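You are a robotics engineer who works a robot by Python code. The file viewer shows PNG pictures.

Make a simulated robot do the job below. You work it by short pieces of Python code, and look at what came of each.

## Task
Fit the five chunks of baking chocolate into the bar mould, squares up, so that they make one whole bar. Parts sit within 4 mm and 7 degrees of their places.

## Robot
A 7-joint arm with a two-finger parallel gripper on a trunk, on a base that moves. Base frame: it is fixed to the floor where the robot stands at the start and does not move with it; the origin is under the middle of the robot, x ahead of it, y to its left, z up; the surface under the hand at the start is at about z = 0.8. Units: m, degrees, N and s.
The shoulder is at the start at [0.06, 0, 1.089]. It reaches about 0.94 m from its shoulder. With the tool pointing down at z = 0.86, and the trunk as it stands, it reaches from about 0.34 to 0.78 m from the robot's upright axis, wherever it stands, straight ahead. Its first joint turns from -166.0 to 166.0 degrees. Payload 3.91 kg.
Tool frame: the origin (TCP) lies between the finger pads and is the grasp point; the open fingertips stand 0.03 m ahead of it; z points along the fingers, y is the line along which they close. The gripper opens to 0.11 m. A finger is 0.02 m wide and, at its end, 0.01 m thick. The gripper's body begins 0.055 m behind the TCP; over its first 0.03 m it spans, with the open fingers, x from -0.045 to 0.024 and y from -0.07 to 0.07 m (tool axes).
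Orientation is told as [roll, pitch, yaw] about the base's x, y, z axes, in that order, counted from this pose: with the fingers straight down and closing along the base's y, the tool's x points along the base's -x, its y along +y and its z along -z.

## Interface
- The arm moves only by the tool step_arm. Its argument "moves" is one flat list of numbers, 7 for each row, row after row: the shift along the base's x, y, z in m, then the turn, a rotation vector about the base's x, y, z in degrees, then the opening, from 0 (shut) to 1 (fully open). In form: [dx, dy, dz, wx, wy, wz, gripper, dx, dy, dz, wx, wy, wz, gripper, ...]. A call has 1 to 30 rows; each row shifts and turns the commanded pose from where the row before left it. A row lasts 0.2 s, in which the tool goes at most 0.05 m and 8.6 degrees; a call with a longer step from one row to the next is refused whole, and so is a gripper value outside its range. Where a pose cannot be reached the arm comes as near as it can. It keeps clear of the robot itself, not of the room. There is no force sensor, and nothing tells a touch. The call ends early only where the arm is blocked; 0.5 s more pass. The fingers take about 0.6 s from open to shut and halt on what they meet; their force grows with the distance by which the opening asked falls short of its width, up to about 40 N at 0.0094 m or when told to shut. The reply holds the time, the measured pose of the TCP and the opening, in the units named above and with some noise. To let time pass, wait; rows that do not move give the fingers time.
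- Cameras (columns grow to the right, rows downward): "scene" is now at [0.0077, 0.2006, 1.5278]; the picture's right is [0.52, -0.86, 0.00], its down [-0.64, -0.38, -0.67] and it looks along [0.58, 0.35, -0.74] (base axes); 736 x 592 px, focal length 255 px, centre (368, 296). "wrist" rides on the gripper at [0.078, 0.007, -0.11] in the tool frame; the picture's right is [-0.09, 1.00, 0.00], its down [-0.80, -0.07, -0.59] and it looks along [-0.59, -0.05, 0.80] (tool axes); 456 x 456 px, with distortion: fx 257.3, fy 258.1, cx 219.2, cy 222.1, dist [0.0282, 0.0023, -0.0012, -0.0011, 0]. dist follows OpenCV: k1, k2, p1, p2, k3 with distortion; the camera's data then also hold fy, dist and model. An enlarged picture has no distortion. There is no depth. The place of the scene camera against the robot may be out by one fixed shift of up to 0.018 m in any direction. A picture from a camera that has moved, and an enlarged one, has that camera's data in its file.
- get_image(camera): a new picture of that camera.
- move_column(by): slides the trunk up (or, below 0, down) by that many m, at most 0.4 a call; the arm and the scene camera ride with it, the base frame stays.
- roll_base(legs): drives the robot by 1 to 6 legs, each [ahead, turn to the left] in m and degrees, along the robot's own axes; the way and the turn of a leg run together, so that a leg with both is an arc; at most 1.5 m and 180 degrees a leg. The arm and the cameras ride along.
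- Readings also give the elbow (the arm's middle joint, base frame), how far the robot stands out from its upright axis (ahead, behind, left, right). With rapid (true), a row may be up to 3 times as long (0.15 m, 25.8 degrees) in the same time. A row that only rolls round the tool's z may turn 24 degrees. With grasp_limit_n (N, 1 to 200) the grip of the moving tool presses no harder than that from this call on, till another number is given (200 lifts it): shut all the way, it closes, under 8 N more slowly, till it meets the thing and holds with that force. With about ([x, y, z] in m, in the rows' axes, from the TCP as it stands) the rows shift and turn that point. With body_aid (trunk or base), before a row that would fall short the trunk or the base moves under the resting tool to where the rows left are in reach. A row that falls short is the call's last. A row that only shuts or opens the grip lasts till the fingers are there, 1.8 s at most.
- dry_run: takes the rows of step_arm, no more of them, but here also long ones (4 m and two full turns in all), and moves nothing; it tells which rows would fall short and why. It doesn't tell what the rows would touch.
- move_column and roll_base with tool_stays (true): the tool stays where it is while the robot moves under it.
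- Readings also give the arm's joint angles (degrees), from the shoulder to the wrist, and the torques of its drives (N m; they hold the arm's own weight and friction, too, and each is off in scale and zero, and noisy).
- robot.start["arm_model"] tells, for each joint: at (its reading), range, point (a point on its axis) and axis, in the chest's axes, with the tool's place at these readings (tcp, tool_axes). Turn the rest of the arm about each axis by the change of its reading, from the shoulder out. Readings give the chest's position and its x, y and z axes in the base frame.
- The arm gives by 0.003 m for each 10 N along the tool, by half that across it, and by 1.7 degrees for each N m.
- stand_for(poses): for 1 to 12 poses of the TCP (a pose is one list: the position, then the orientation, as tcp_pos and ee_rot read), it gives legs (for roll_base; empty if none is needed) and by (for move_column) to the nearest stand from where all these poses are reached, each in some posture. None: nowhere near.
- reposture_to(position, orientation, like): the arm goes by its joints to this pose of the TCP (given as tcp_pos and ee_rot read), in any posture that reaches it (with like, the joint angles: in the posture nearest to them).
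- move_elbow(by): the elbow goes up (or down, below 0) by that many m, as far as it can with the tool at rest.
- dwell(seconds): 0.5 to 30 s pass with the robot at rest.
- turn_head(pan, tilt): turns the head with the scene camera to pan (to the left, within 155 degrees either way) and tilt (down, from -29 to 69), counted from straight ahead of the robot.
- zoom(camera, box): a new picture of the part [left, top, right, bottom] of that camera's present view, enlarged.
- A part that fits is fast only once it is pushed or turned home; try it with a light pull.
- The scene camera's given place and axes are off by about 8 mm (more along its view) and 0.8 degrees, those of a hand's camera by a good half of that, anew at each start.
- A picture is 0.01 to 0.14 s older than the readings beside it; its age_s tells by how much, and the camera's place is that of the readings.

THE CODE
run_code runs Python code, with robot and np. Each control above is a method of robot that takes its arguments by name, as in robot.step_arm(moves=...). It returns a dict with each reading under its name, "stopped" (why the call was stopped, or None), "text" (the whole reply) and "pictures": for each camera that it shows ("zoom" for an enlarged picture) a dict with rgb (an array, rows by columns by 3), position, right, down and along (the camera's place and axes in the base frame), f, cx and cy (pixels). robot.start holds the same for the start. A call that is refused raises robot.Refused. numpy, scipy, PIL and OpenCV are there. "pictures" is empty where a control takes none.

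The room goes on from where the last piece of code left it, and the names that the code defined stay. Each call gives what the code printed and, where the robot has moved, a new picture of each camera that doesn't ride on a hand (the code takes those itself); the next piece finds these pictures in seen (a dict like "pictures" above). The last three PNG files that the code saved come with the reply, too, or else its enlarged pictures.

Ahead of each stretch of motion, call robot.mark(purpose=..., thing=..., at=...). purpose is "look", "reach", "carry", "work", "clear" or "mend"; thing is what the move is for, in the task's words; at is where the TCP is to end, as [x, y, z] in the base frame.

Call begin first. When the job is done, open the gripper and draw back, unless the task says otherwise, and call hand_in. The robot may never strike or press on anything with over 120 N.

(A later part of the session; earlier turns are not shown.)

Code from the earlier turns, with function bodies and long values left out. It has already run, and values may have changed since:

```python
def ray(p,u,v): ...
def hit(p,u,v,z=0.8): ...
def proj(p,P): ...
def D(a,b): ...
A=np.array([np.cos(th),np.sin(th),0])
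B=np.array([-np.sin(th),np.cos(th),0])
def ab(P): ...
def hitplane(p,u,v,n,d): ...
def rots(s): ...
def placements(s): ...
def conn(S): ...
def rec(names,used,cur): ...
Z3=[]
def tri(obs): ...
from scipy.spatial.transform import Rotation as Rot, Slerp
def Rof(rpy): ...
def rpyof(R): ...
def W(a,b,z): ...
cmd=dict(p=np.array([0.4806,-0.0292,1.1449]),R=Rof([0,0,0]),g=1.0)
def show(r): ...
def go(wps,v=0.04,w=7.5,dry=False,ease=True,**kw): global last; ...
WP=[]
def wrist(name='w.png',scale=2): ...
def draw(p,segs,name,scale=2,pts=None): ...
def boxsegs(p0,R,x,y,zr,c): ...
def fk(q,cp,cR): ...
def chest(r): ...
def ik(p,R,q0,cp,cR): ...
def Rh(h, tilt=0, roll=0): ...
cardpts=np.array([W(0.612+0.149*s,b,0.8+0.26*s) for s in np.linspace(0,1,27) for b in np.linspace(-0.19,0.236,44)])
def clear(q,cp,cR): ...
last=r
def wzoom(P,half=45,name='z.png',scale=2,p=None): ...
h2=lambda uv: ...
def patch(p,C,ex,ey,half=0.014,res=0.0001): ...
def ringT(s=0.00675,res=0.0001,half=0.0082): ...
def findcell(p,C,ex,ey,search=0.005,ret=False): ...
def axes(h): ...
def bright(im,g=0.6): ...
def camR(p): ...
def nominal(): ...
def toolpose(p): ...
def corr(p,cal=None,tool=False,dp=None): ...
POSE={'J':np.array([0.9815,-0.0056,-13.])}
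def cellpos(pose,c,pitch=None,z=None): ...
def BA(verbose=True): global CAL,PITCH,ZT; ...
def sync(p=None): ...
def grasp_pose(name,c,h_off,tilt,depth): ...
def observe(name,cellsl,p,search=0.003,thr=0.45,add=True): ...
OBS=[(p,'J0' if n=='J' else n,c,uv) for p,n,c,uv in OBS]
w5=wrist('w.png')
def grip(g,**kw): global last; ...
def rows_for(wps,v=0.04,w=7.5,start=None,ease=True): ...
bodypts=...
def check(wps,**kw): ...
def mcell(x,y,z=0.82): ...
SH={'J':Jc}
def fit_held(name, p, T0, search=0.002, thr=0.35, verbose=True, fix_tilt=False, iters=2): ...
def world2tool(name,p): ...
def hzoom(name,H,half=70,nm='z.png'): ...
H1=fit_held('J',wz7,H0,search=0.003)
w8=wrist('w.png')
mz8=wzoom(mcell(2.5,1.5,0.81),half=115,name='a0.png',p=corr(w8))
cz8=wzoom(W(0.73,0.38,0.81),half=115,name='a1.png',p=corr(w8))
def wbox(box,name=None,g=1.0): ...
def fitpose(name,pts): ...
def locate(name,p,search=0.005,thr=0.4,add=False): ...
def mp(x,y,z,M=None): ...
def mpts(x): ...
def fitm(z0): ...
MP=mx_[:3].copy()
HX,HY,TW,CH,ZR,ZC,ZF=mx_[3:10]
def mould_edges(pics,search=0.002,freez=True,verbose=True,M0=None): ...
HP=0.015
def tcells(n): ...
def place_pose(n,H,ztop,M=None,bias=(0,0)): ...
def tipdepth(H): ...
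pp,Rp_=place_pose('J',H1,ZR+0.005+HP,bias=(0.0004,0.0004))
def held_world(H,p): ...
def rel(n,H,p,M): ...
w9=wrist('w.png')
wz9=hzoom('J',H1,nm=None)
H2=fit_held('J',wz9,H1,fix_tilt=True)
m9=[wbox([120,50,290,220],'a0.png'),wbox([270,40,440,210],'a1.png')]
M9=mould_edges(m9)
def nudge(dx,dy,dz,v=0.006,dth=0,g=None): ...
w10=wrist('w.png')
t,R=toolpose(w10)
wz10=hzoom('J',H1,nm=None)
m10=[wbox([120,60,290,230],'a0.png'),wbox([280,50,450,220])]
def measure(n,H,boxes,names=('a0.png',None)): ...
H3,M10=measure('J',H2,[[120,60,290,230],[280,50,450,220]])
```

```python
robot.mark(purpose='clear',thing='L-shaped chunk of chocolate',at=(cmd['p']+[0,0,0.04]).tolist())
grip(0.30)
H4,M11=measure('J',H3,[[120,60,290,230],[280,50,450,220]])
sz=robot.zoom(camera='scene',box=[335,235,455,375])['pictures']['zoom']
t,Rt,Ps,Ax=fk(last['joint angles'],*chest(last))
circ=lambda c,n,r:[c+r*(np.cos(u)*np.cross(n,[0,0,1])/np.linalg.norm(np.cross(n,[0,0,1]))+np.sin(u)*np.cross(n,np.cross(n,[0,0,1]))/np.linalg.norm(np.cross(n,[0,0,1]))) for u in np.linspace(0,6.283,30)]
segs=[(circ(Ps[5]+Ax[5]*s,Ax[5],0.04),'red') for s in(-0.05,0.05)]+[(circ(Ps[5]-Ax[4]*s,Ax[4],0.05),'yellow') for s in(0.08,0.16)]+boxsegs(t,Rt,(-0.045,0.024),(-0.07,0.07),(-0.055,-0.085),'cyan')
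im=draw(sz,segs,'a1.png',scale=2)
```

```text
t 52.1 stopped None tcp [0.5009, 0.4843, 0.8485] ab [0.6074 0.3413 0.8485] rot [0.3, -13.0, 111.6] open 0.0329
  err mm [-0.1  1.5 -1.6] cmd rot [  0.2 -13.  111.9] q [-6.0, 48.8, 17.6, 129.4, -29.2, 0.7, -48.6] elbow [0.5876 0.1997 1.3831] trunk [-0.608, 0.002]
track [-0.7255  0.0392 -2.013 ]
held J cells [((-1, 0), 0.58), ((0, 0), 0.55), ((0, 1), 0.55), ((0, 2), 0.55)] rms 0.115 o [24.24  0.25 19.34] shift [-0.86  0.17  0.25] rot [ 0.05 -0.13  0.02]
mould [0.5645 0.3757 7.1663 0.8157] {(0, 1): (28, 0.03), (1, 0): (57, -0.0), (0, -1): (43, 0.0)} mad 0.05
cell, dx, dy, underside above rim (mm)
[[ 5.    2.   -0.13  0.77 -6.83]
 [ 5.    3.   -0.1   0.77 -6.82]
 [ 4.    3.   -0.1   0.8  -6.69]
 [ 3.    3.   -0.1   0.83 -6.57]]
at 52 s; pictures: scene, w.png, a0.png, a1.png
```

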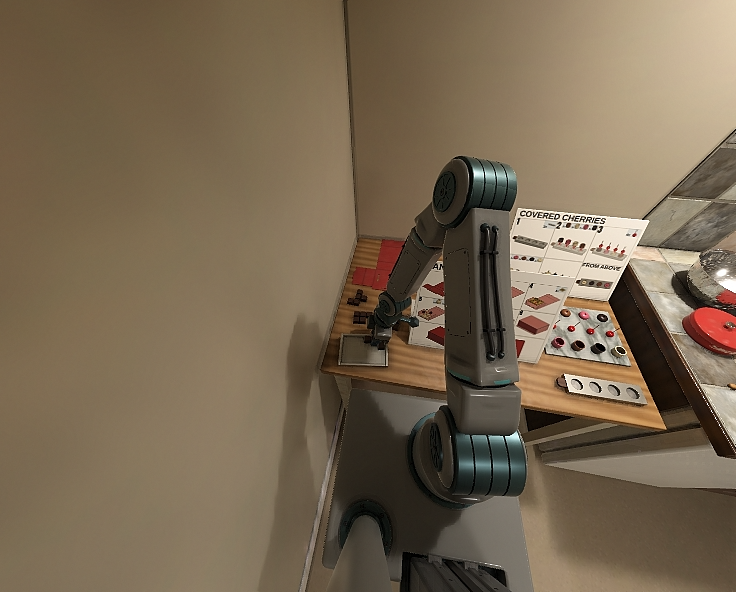

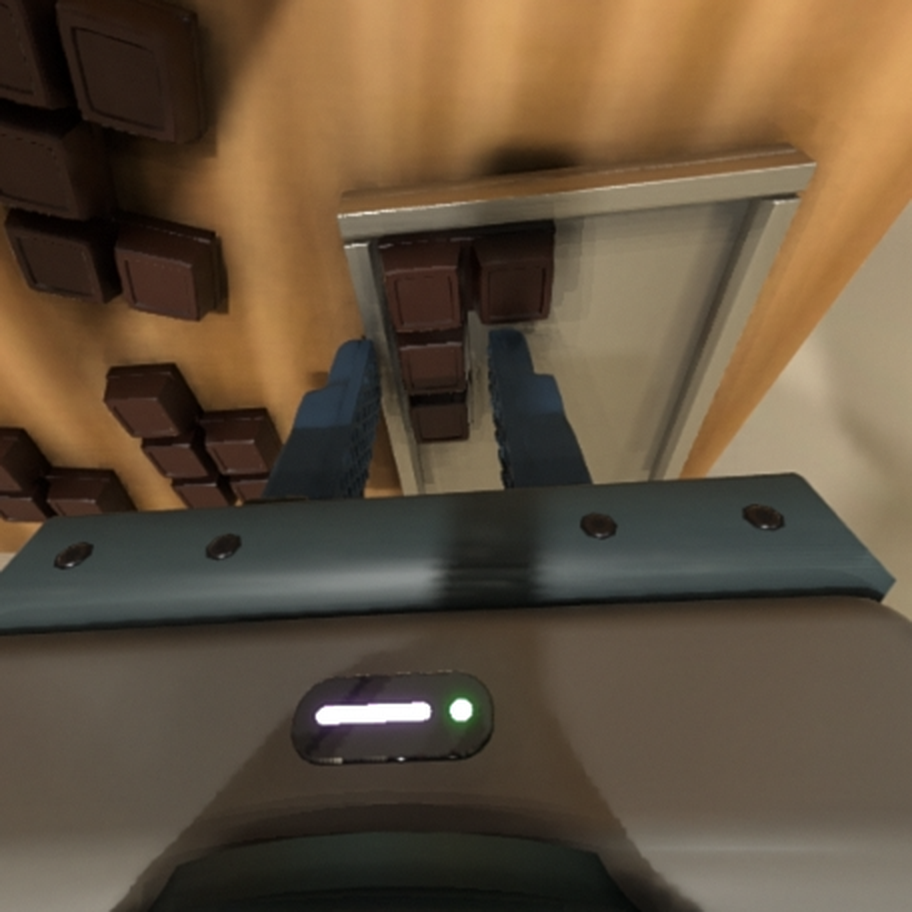

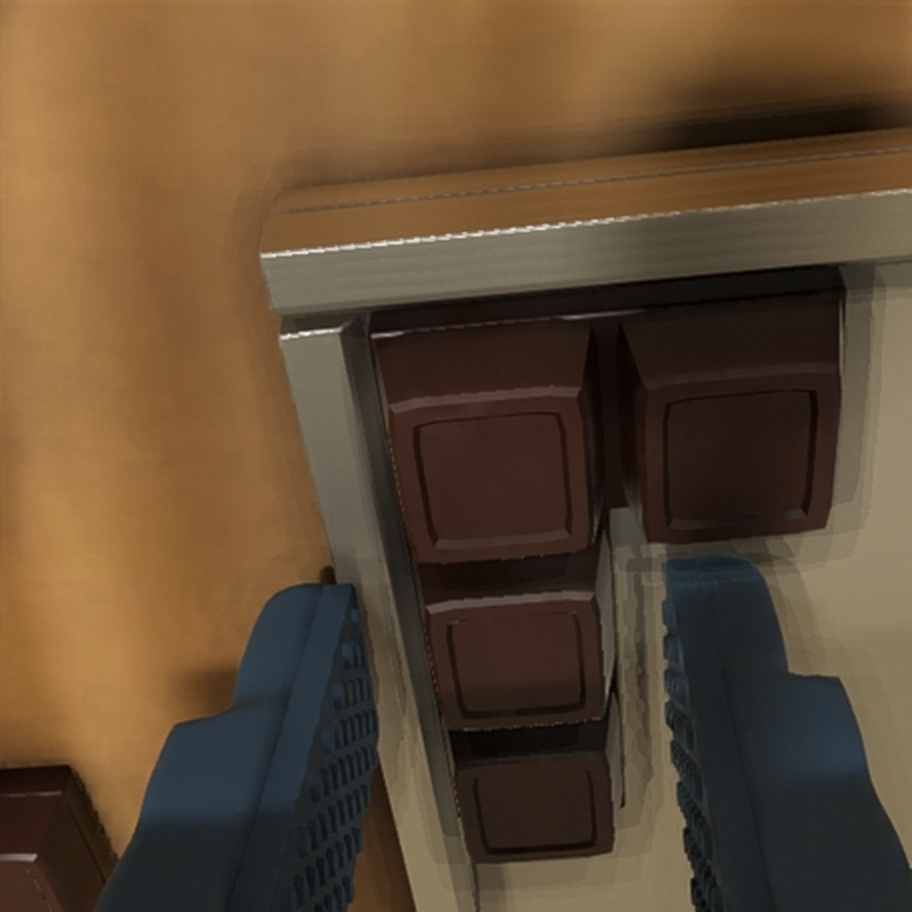

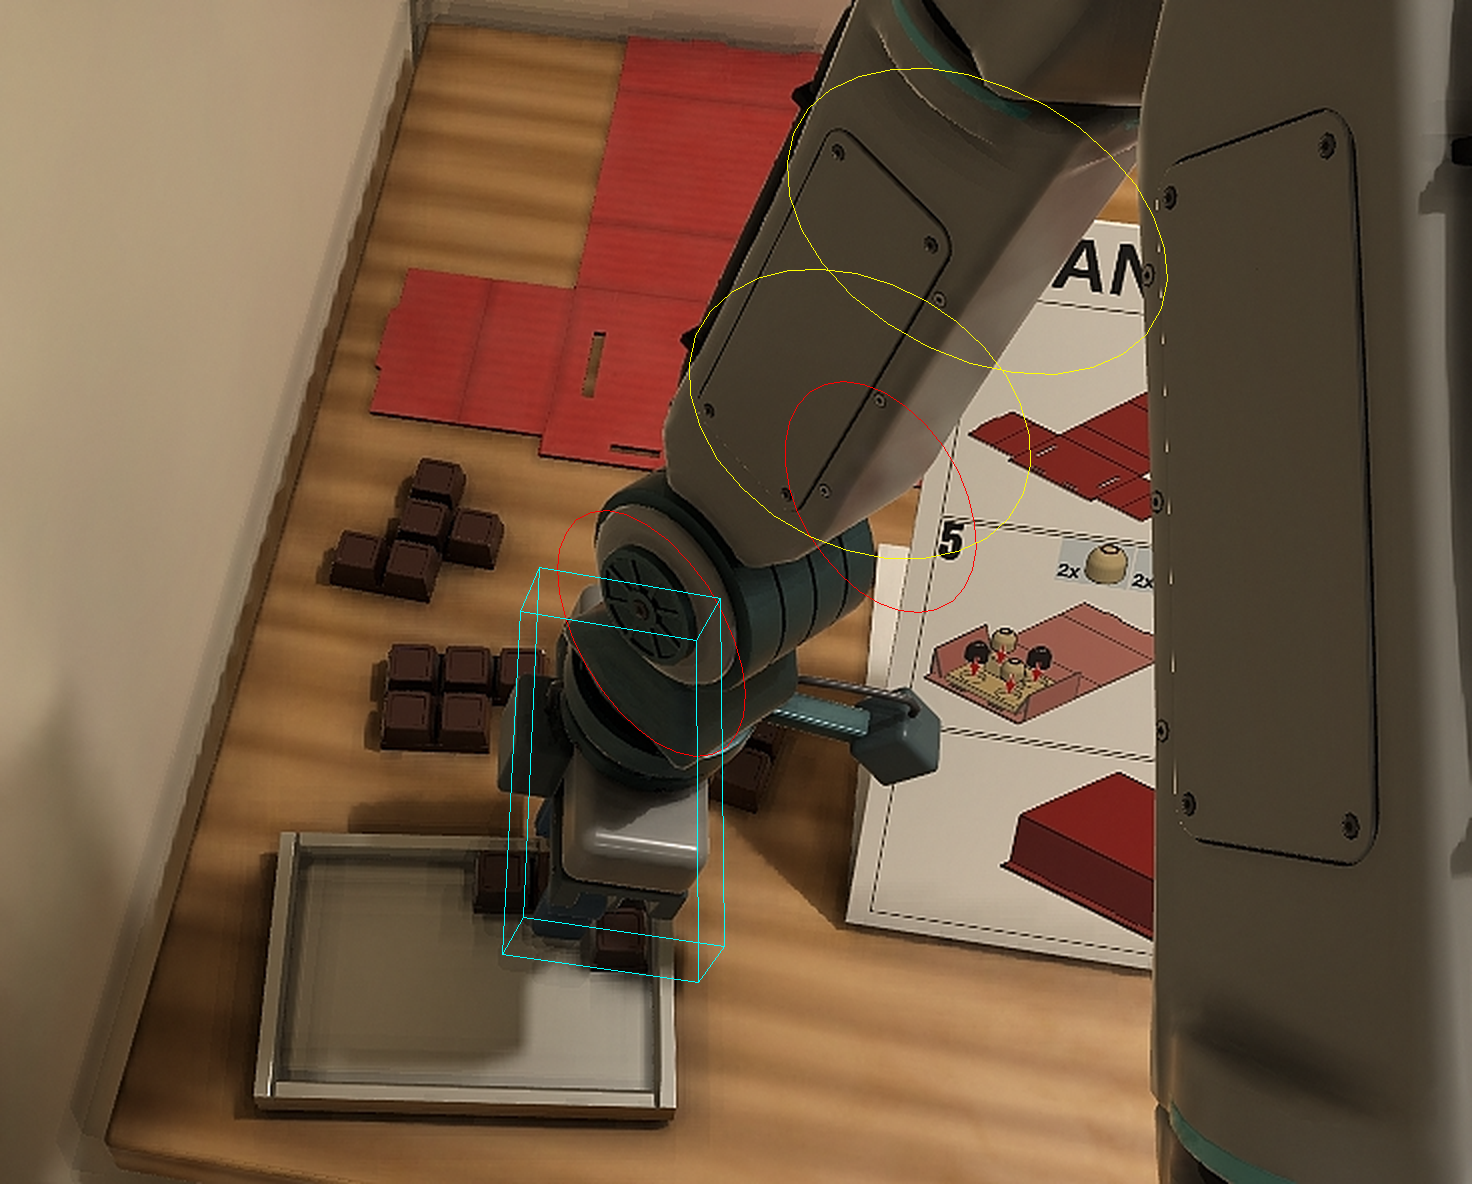

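```python
HP=0.016;MP=np.array([0.5643,0.3761,7.21]);ZR=0.8154
POSE['P']=np.array([0.6754,0.4203,7.69]);POSE['F']=np.array([0.7555,0.4568,-3.84]);POSE['U']=np.array([0.6812,0.3252,-12.0]);POSE['V']=np.array([0.756,0.3225,-4.7])
for k in'PFU': locate(k,cz8,search=0.003,thr=0.3)
pV,RV=grasp_pose('V',(0.5,2),-90,4,0.0065)
wps=[(cmd['p']+[0,0,0.035],Rh(95,12),0.3,0.02),(W(0.63,0.365,0.92),Rh(50,7),0.35),(W(0.69,0.37,0.93),Rh(-15,3),0.4),(W(0.77,0.345,0.91),Rh(-70,4),0.4),(pV+[0,0,0.028],RV,0.4)]
check(wps,w=8.3)
cp,cR=chest(last);q,e=ik(pV,RV,np.array([-10,65,-5,85,5,30,100.]),cp,cR);print(q,clear(q,cp,cR))
```

```text
P [0.6761 0.4225 5.9969] 5 res mm [0.99 0.62 0.53 0.88 0.72]
F [ 0.755   0.4597 -2.9908] 5 res mm [0.42 0.58 0.71 0.97 0.52]
U [  0.6807   0.3251 -12.254 ] 3 res mm [0.12 0.17 0.09]
a b z | forearm wrist body wall minA ikerr j7
[[  0.607   0.34    0.862   0.142   0.115   0.041   0.136   0.536   0.    -48.29 ]
 [  0.607   0.34    0.882   0.154   0.124   0.054   0.137   0.536   0.    -47.353]
 [  0.608   0.341   0.892   0.163   0.13    0.07    0.14    0.539   0.    -43.294]
 [  0.611   0.345   0.901   0.171   0.137   0.068   0.126   0.538   0.    -37.896]
 [  0.615   0.351   0.908   0.179   0.143   0.069   0.111   0.539   0.    -32.302]
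 [  0.62    0.357   0.914   0.185   0.149   0.071   0.097   0.539   0.    -26.532]
 [  0.626   0.362   0.918   0.19    0.153   0.073   0.084   0.533   0.    -20.636]
 [  0.631   0.365   0.92    0.194   0.156   0.075   0.076   0.529   0.    -14.831]
 [  0.636   0.368   0.922   0.194   0.157   0.076   0.071   0.527   0.     -9.504]
 [  0.643   0.37    0.924   0.194   0.157   0.079   0.067   0.529   0.     -4.096]
 [  0.65    0.371   0.926   0.193   0.157   0.08    0.066   0.534   0.      1.398]
 [  0.658   0.372   0.927   0.19    0.155   0.078   0.067   0.541   0.      6.973]
 [  0.666   0.373   0.929   0.188   0.154   0.075   0.07    0.552   0.     12.615]
 [  0.674   0.373   0.929   0.184   0.151   0.068   0.074   0.565   0.     18.3  ]
 [  0.683   0.371   0.93    0.18    0.148   0.062   0.072   0.573   0.     24.004]
 [  0.692   0.369   0.93    0.175   0.144   0.057   0.072   0.584   0.     29.718]
 [  0.702   0.367   0.929   0.169   0.139   0.052   0.072   0.596   0.     35.476]
 [  0.713   0.363   0.927   0.163   0.134   0.048   0.064   0.612   0.     41.243]
 [  0.726   0.36    0.925   0.156   0.129   0.046   0.058   0.631   0.     47.061]
 [  0.738   0.356   0.921   0.149   0.125   0.044   0.054   0.653   0.     52.968]
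 [  0.751   0.352   0.917   0.142   0.122   0.045   0.053   0.676   0.     58.995]
 [  0.764   0.347   0.913   0.137   0.12    0.047   0.054   0.69    0.     65.169]
 [  0.776   0.342   0.906   0.13    0.116   0.05    0.059   0.703   0.     71.295]
 [  0.787   0.331   0.894   0.118   0.109   0.048   0.071   0.716   0.     76.686]
 [  0.798   0.316   0.877   0.104   0.1     0.046   0.089   0.729   0.     81.765]
 [  0.803   0.309   0.868   0.098   0.096   0.047   0.096   0.732   0.     84.354]]
26 every row is in reach
[-22.1398  58.9762  -7.6895  91.3104   5.6116  31.7219 109.5702] (np.float64(0.089), np.float64(0.098))
at 52 s; pictures: scene
```

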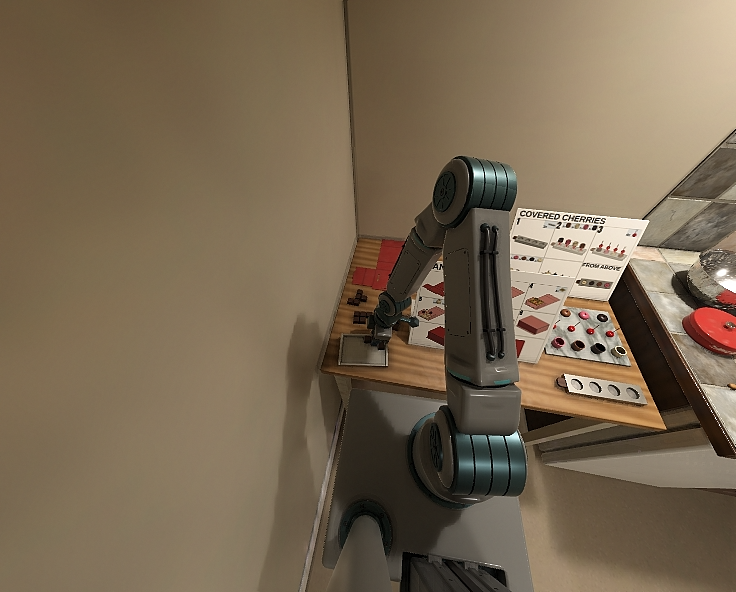

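```python
robot.mark(purpose='reach',thing='V-shaped chunk of chocolate',at=pV.tolist())
go(wps,w=8.3)
p=wrist('w.png');t,R=toolpose(p);print('track',(t-cmd['p'])*1e3,clear(last['joint angles'],*chest(last)))
vz=wzoom(cellpos(POSE['V'],(1.1,1.1)),half=85,p=corr(p))
ob=locate('V',vz,search=0.007)
```

```text
t 57.8 stopped None tcp [0.6998, 0.5025, 0.8659] ab [0.8044 0.3085 0.8659] rot [0.2, -4.0, -80.4] open 0.0439
  err mm [ 1.4  0.1 -2.5] cmd rot [ -0.  -4. -80.] q [-40.1, 61.6, -34.2, 92.4, 42.0, 40.9, 83.7] elbow [0.5548 0.3658 1.3203] trunk [-0.608, 0.002]
track [ 1.5179  1.1462 -0.5679] (np.float64(0.099), np.float64(0.097))
V [ 0.7549  0.3211 -3.8313] 4 res mm [0.07 0.05 0.11 0.1 ]
at 58 s; pictures: scene, w.png, z.png
```

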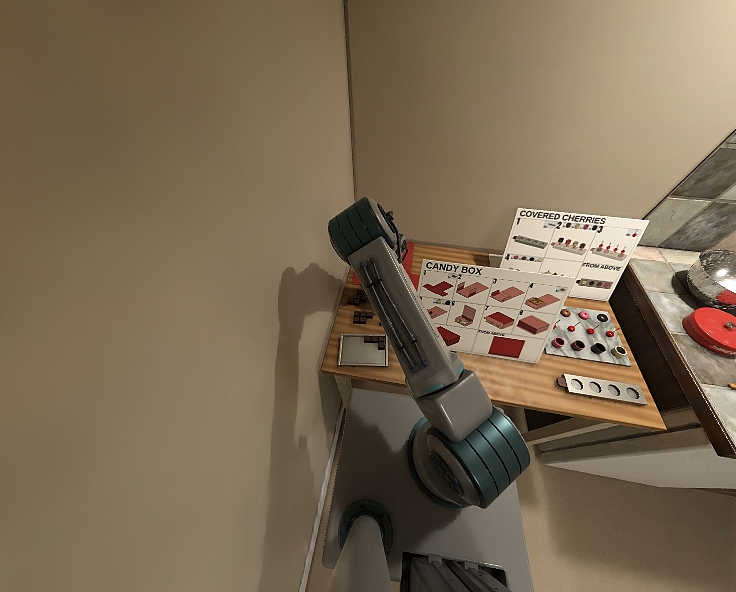

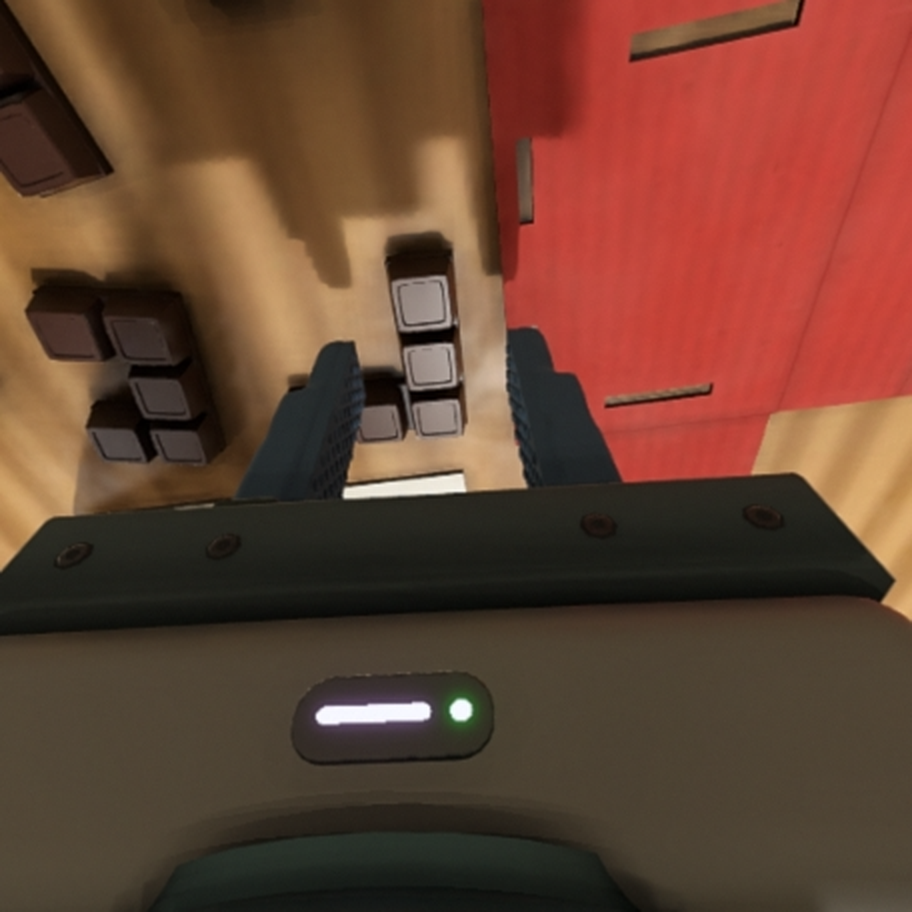

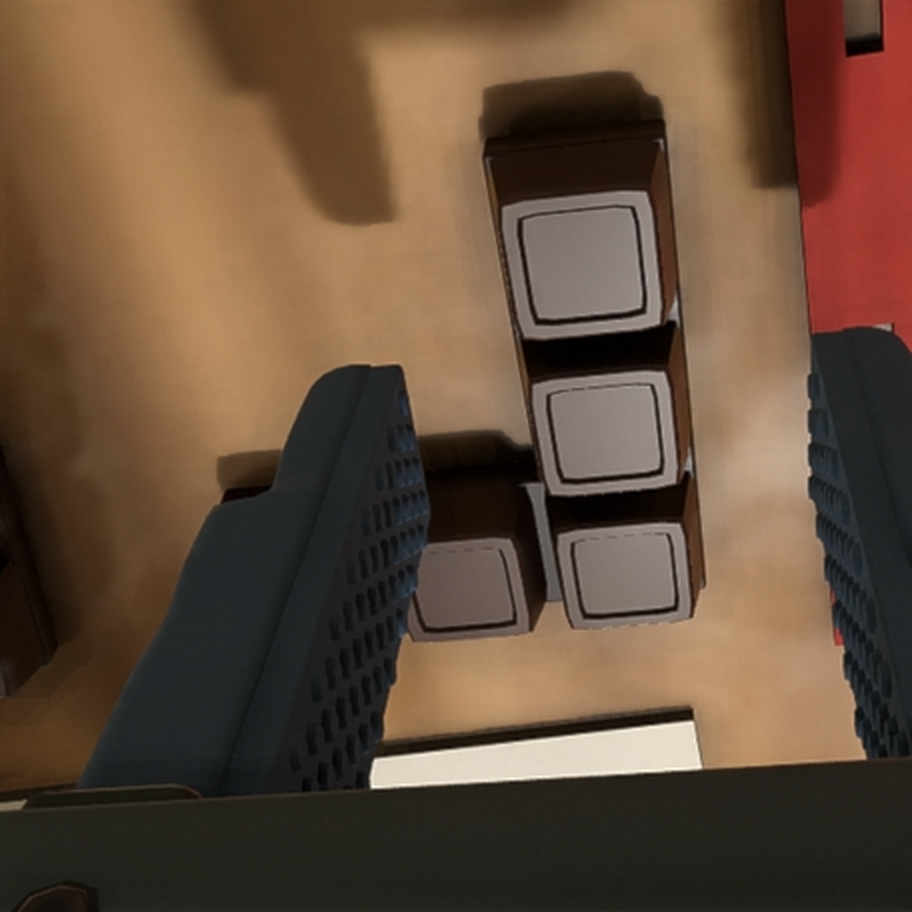

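```python
uz=wzoom(cellpos(POSE['U'],(1,0.5)),half=62,p=corr(p),name=None)
obU=locate('U',uz,search=0.003)
POSE['U']=np.array([0.6807,0.3251,-12.25]);obU2=locate('U',cz8,search=0.003)
OBS.extend(obU+obU2+ob)
POSEall=dict(POSE)
for k in'PF':POSE.pop(k)
BA();POSE.update({k:POSEall[k] for k in'PF'})
```

```text
U [  0.6817   0.3263 -12.4502] 4 res mm [0.06 0.06 0.08 0.04]
U [  0.6807   0.3251 -12.2538] 3 res mm [0.12 0.17 0.09]
cal mm [-4.51  2.58 -2.95] sd [0.45 0.25 0.56] deg [ 0.49  0.44 -0.08] sd [0.08 0.11 0.09]
pitch,zt,hw,po,tz [ 24.01 816.07   9.5    1.03  30.04] [0.06 0.7  0.12 0.15 0.49]
{'J': array([  1.0127,   0.0798, -12.7967]), 'J0': array([  0.9842,  -0.0059, -12.9655]), 'U': array([  0.6812,   0.3257, -12.3245]), 'V': array([ 0.7547,  0.3206, -3.7941])}
rms cells 0.2238904046466241 fingers [ 0.8  0.8  0.4 -1.  -0.6  0.2  1.3 -1.6 -0.   1.7]
dp 0.3808579405486601 0.02793740552901537
at 58 s; pictures: 109_zoom.png
```

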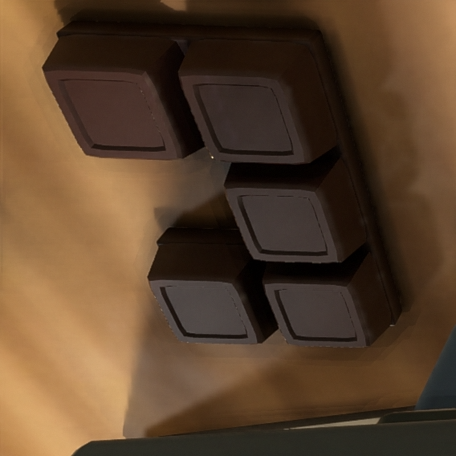

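```python
PITCH=0.024
mx_=fitm(0.8);MP=mx_[:3].copy();HX,HY,TW,CH,ZR,ZC,ZF=mx_[3:10]
Ms=[mould_edges([mz8]),mould_edges(m9),mould_edges(m10)]
def halfsync(k=0.7):
    t,R=toolpose(WP[-1]);cmd['p']=cmd['p']+k*(t-cmd['p'])
halfsync()
pV,RV=grasp_pose('V',(0.5,2),-90,4,0.0062)
go([(pV,RV,0.32)],v=0.012)
grip(0.0,grasp_limit_n=18)
p=wrist('w.png');t,R=toolpose(p);print('track',(t-cmd['p'])*1e3)
H=world2tool('V',p);hz=hzoom('V',H,half=80);H=fit_held('V',hz,H,search=0.003,fix_tilt=True);print(tipdepth(H))
```

```text
[0.5639 0.3776 7.2863] [ 73.1   48.76   7.87   2.11 814.39 811.15 805.88 800.  ] rms 1.47
mould [0.5644 0.3769 7.2482 0.8156] {(0, 1): (51, 0.01), (1, 0): (32, -0.04), (-1, 0): (11, -0.52), (0, -1): (71, 0.03)} mad 0.054
mould [0.5645 0.3761 7.2636 0.8144] {(0, 1): (18, 0.01), (1, 0): (59, -0.01), (0, -1): (42, 0.0)} mad 0.043
mould [0.5637 0.3766 7.2961 0.815 ] {(0, 1): (16, 0.01), (1, 0): (57, 0.0), (0, -1): (44, -0.0)} mad 0.048
t 59.1 stopped None tcp [0.6964, 0.5008, 0.8384] ab [0.8007 0.3077 0.8384] rot [0.2, -4.2, -79.3] open 0.0356
  err mm [-1.2 -0.2 -1.4] cmd rot [  0.   -4.  -79.1] q [-39.0, 64.2, -32.1, 92.0, 43.0, 38.0, 82.0] elbow [0.5646 0.3639 1.302 ] trunk [-0.608, 0.002]
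t 60.5 stopped None tcp [0.6964, 0.5007, 0.8382] ab [0.8007 0.3076 0.8382] rot [0.2, -4.2, -79.3] open 0.0209
  err mm [-1.2 -0.3 -1.6] cmd rot [  0.   -4.  -79.1] q [-39.0, 64.2, -32.1, 92.0, 43.0, 38.0, 82.1] elbow [0.5623 0.3645 1.2991] trunk [-0.608, 0.002]
track [-1.762   0.732  -1.2934]
held V cells [((0, 2), 0.54), ((1, 2), 0.55), ((2, 2), 0.49)] rms 0.13 o [ 11.11 -47.95  21.37] shift [ 0.81 -1.49 -0.32] rot [ 0.   -0.06  0.02]
[7.08, 7.05, 8.46, 8.43]
at 61 s; pictures: scene, w.png, z.png
```

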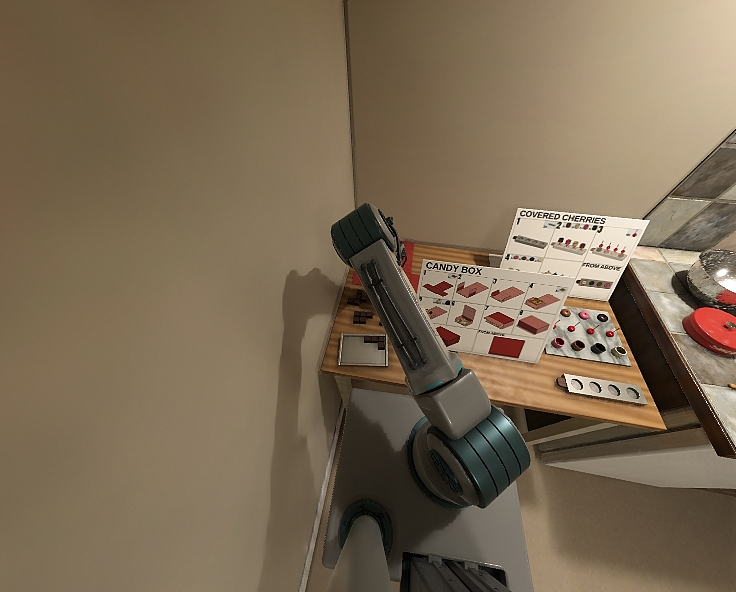

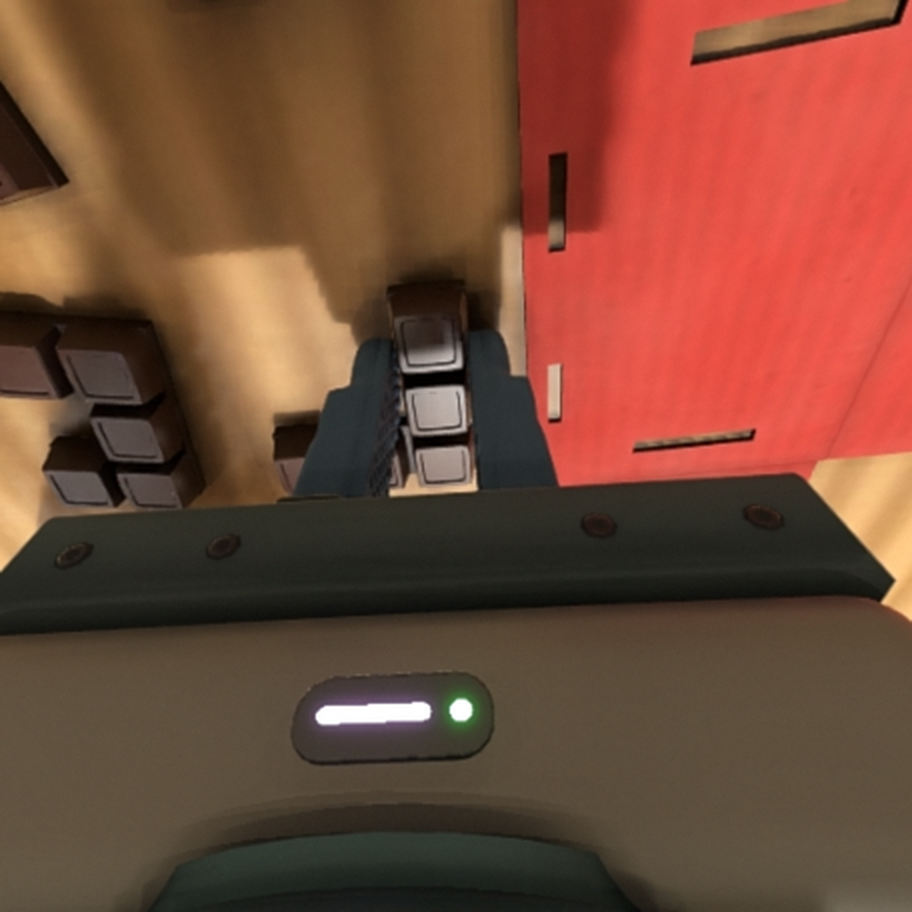

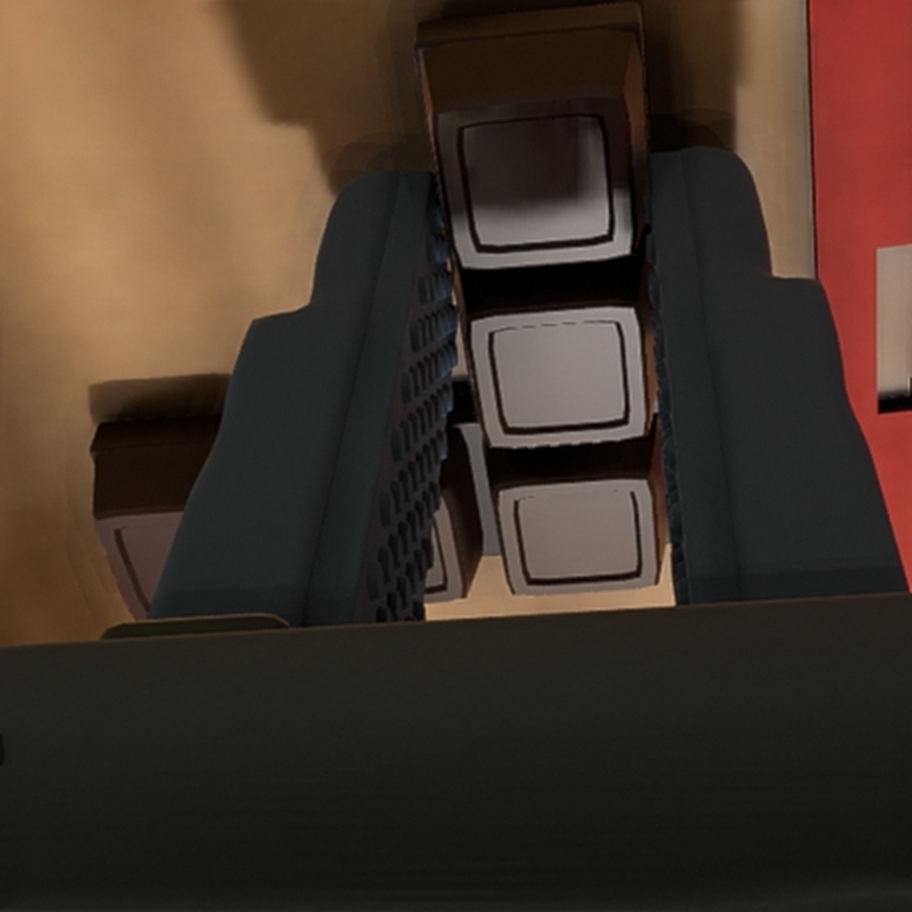

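```python
q=corr(w8)
print('table left edge',[ab(hit(q,*h2(uv),0.8)) for uv in[(0,411),(290,421),(590,434)]])
for zq in(0,0.08): print('baseboard',zq,[ab(hit(q,*h2(uv),zq)) for uv in[(745,103),(740,130),(905,113),(905,138)]])
q=corr(w5);print('back edge',ab(hit(q,*h2((880,380)),0.8)))
# wall corner from the scene camera, relative to table's back-left corner
print(ab(hit(Z3[1],95,101)),[ab(hitplane(Z3[1],u,v,A,1.125)) for u,v in[(80,5),(83,110)]],[ab(hitplane(Z3[1],u,v,A,1.14)) for u,v in[(80,5),(83,110)]])
HV=H;hzV=hz
MP=np.array([0.5641,0.3768,7.27]);ZR=0.8146
pp,Rp_=place_pose('V',HV,ZR+0.012+HP,bias=(-0.0004,0.0004));print(ab(pp),rpyof(Rp_))
wps=[(cmd['p']+[0,0,0.04],RV,0,0.02),(W(0.76,0.35,0.905),Rh(-72,4),0),(W(0.63,0.405,0.90),Rh(-20,4),0),(pp+[0,0,0.015],Rp_,0),(pp,Rp_,0,0.02)]
check(wps,w=8.0)
```

```text
table left edge [array([0.8633, 0.4992, 0.8   ]), array([0.6835, 0.4985, 0.8   ]), array([0.4792, 0.5012, 0.8   ])]
baseboard 0 [array([0.0414, 0.5107, 0.    ]), array([0.0286, 0.551 , 0.    ]), array([-0.2449,  0.5156,  0.    ]), array([-0.2748,  0.553 ,  0.    ])]
baseboard 0.08 [array([0.0846, 0.4901, 0.08  ]), array([0.0728, 0.5273, 0.08  ]), array([-0.1796,  0.4946,  0.08  ]), array([-0.2072,  0.5292,  0.08  ])]
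back edge [1.1212 0.2329 0.8   ]
[1.1094 0.5012 0.8   ] [array([1.125, 0.516, 0.892]), array([1.125 , 0.5169, 0.7757])] [array([1.14  , 0.5193, 0.8822]), array([1.14  , 0.5202, 0.764 ])]
[0.5546 0.4364 0.8648] [ 0.0608 -4.1527 21.7347]
a b z | forearm wrist body wall minA ikerr j7
[[ 0.802  0.308  0.851  0.095  0.096  0.049  0.097  0.731  0.    82.067]
 [ 0.802  0.308  0.871  0.097  0.094  0.044  0.097  0.731  0.    82.511]
 [ 0.8    0.309  0.885  0.101  0.094  0.039  0.096  0.732  0.    80.313]
 [ 0.787  0.325  0.897  0.114  0.103  0.043  0.077  0.716  0.    75.592]
 [ 0.768  0.344  0.904  0.132  0.119  0.052  0.056  0.694  0.    71.3  ]
 [ 0.75   0.355  0.905  0.143  0.127  0.056  0.045  0.676  0.    66.14 ]
 [ 0.732  0.364  0.905  0.153  0.134  0.059  0.039  0.658  0.    60.941]
 [ 0.713  0.372  0.904  0.165  0.143  0.065  0.035  0.63   0.    55.931]
 [ 0.694  0.38   0.904  0.179  0.153  0.071  0.034  0.602  0.    51.16 ]
 [ 0.674  0.388  0.903  0.194  0.164  0.08   0.035  0.575  0.    46.674]
 [ 0.654  0.395  0.902  0.209  0.177  0.089  0.037  0.549  0.    42.513]
 [ 0.634  0.403  0.9    0.225  0.19   0.101  0.037  0.525  0.    38.705]
 [ 0.61   0.413  0.898  0.244  0.208  0.117  0.029  0.499  0.    35.525]
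 [ 0.582  0.425  0.893  0.267  0.229  0.137  0.019  0.471  0.    33.029]
 [ 0.56   0.434  0.886  0.283  0.244  0.153  0.012  0.45   0.    30.224]
 [ 0.555  0.436  0.876  0.283  0.246  0.156  0.006  0.441  0.    27.363]
 [ 0.555  0.436  0.865  0.279  0.242  0.154  0.006  0.441  0.    27.26 ]]
17 every row is in reach
at 61 s; pictures: scene
```

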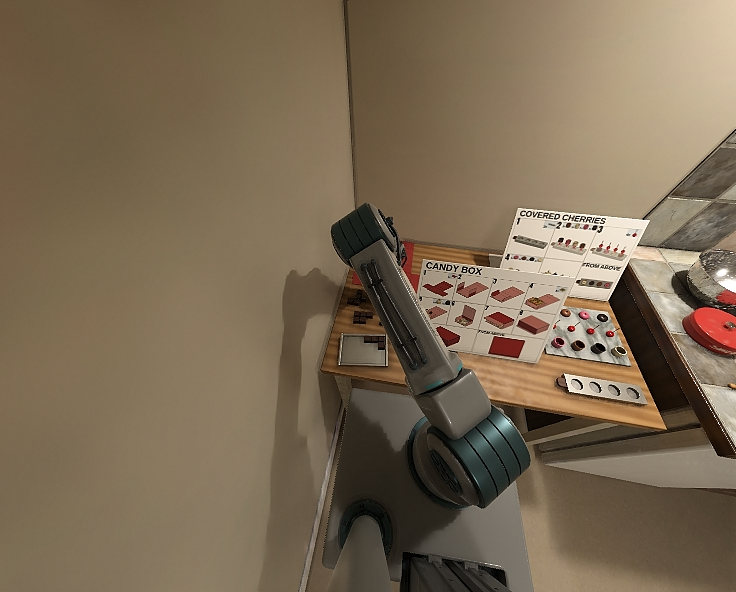

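```python
def check(wps,**kw):
    rows,_=rows_for(wps,**kw);p=cmd['p'].copy();R=cmd['R'];q=np.array(last['joint angles']);cp,cR=chest(last);out=[]
    for r in rows:
        p=p+r[:3];R=Rot.from_rotvec(r[3:6],degrees=True).as_matrix()@R
        q,e=ik(p,R,q,cp,cR);X=p+bodypts@R.T
        out.append([*ab(p),*clear(q,cp,cR),np.linalg.norm(X[:,None]-cardpts[None],axis=2).min(),0.52-(X@B).max(),fk(q,cp,cR)[2][3]@B,e,q[4],q[5],q[6]])
    out=np.array(out)
    print('min forearm,wrist,body,wall',out[:,3:7].min(0).round(3),'max elbow b',out[:,7].max().round(3),'ikerr',out[:,8].max().round(2),'end q',q.round(0))
    print(len(rows),robot.dry_run(moves=[float(x) for r in rows[:30] for x in r])['text']);return out
o=check(wps,w=8.0)
if o[:,7].max()<0.42:
    robot.mark(purpose='carry',thing='V-shaped chunk of chocolate',at=place_pose('V',HV,0.823)[0].tolist())
    go(wps[:1])
    p=wrist('w.png');hz=hzoom('V',HV,half=80);H=fit_held('V',hz,HV,search=0.003)
```

```text
min forearm,wrist,body,wall [0.095 0.094 0.039 0.011] max elbow b 0.381 ikerr 0.0 end q [-51.  45.  -6. 126.  15.   6.  27.]
17 every row is in reach
t 61.5 stopped None tcp [0.696, 0.5013, 0.8791] ab [0.8004 0.3083 0.8791] rot [0.2, -4.1, -79.4] open 0.0209
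  err mm [-1.6  0.3 -0.7] cmd rot [  0.   -4.  -79.1] q [-40.5, 59.9, -34.3, 93.7, 40.9, 41.0, 83.1] elbow [0.5538 0.3674 1.327 ] trunk [-0.608, 0.002]
held V cells [((0, 2), 0.46), ((1, 2), 0.5), ((2, 2), 0.47)] rms 0.055 o [ 10.17 -48.07  22.69] shift [-0.94 -0.12  1.33] rot [-0.6  -0.86  0.05]
at 62 s; pictures: scene, w.png, z.png
```

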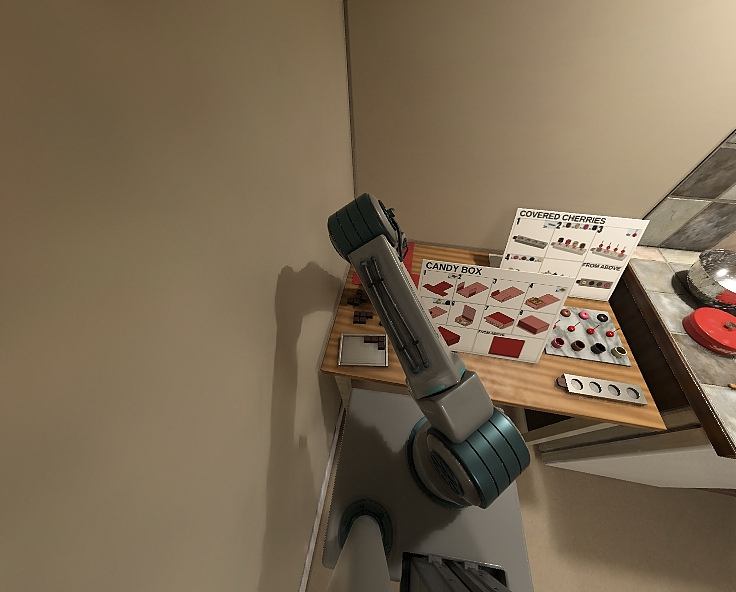

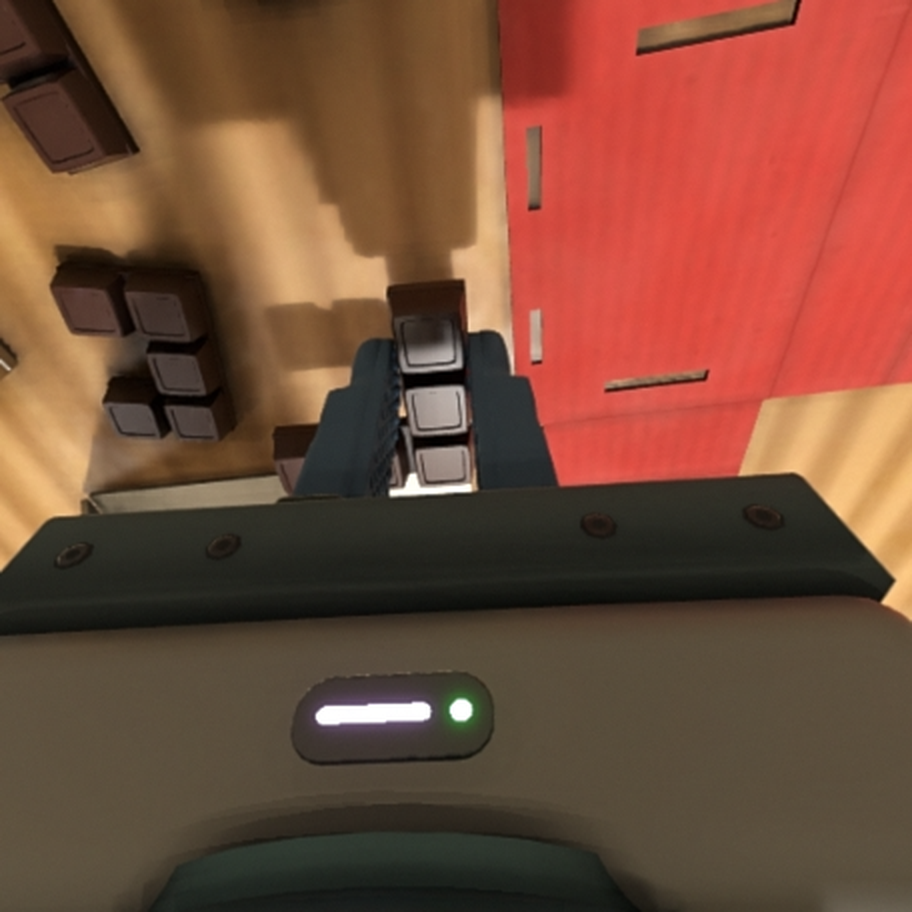

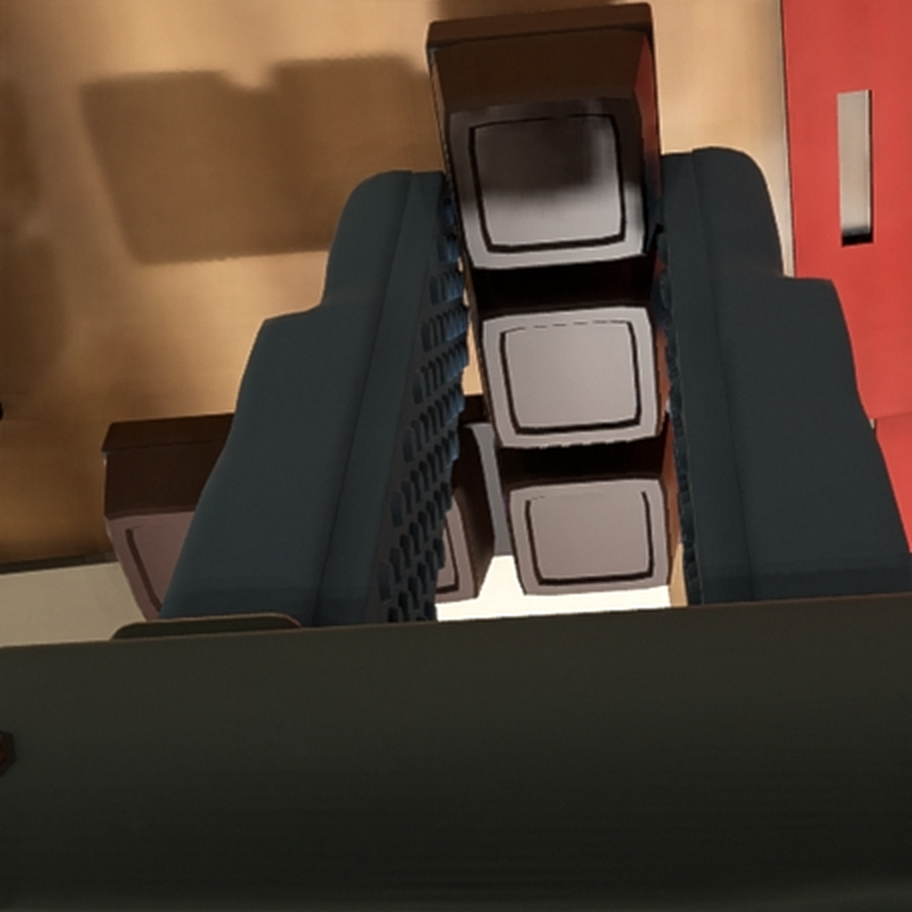

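```python
pp,Rp_=place_pose('V',HV,ZR+0.010+HP,bias=(-0.0004,0.0004))
wps=[(W(0.76,0.35,0.905),Rh(-70,4),0),(W(0.63,0.405,0.90),Rh(-18,4),0),(pp+[0,0,0.017],Rp_,0),(pp,Rp_,0,0.015)]
go(wps,w=8.0)
H,M=measure('V',HV,[[140,80,310,250],[0,80,170,250]],names=('a0.png','a1.png'));rel('V',HV,WP[-1],M)
```

```text
t 65.0 stopped None tcp [0.4255, 0.564, 0.8595] ab [0.5547 0.4376 0.8595] rot [0.3, -4.0, 21.6] open 0.0208
  err mm [-0.2  1.2 -3.3] cmd rot [ 0.1 -4.2 21.7] q [-51.2, 45.2, -5.7, 126.4, 16.4, 5.6, 25.7] elbow [0.4629 0.3814 1.4032] trunk [-0.608, 0.002]
track [-1.2529  0.6855 -2.4156]
held V cells [((0, 2), 0.6), ((1, 2), 0.5), ((2, 2), 0.48)] rms 0.04 o [ 11.11 -47.97  21.4 ] shift [-0.01 -0.01  0.03] rot [-0.    0.01 -0.16]
mould [0.565  0.3755 7.1623 0.8151] {(-1, 0): (25, 0.0), (1, 0): (30, 0.0), (0, -1): (23, -0.01), (0, 1): (32, -0.01)} mad 0.018
cell, dx, dy, underside above rim (mm)
[[ 0.    1.   -2.98 -1.26  7.09]
 [ 0.    2.   -2.89 -1.26  7.05]
 [ 0.    3.   -2.8  -1.26  7.  ]
 [ 1.    3.   -2.81 -1.35  6.91]
 [ 2.    3.   -2.81 -1.43  6.82]]
cell, dx, dy, underside above rim (mm)
[[ 0.    1.   -2.99 -1.4   7.12]
 [ 0.    2.   -2.97 -1.4   7.09]
 [ 0.    3.   -2.95 -1.4   7.05]
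 [ 1.    3.   -2.95 -1.42  6.96]
 [ 2.    3.   -2.95 -1.44  6.86]]
at 65 s; pictures: scene, w.png, a0.png, a1.png
```

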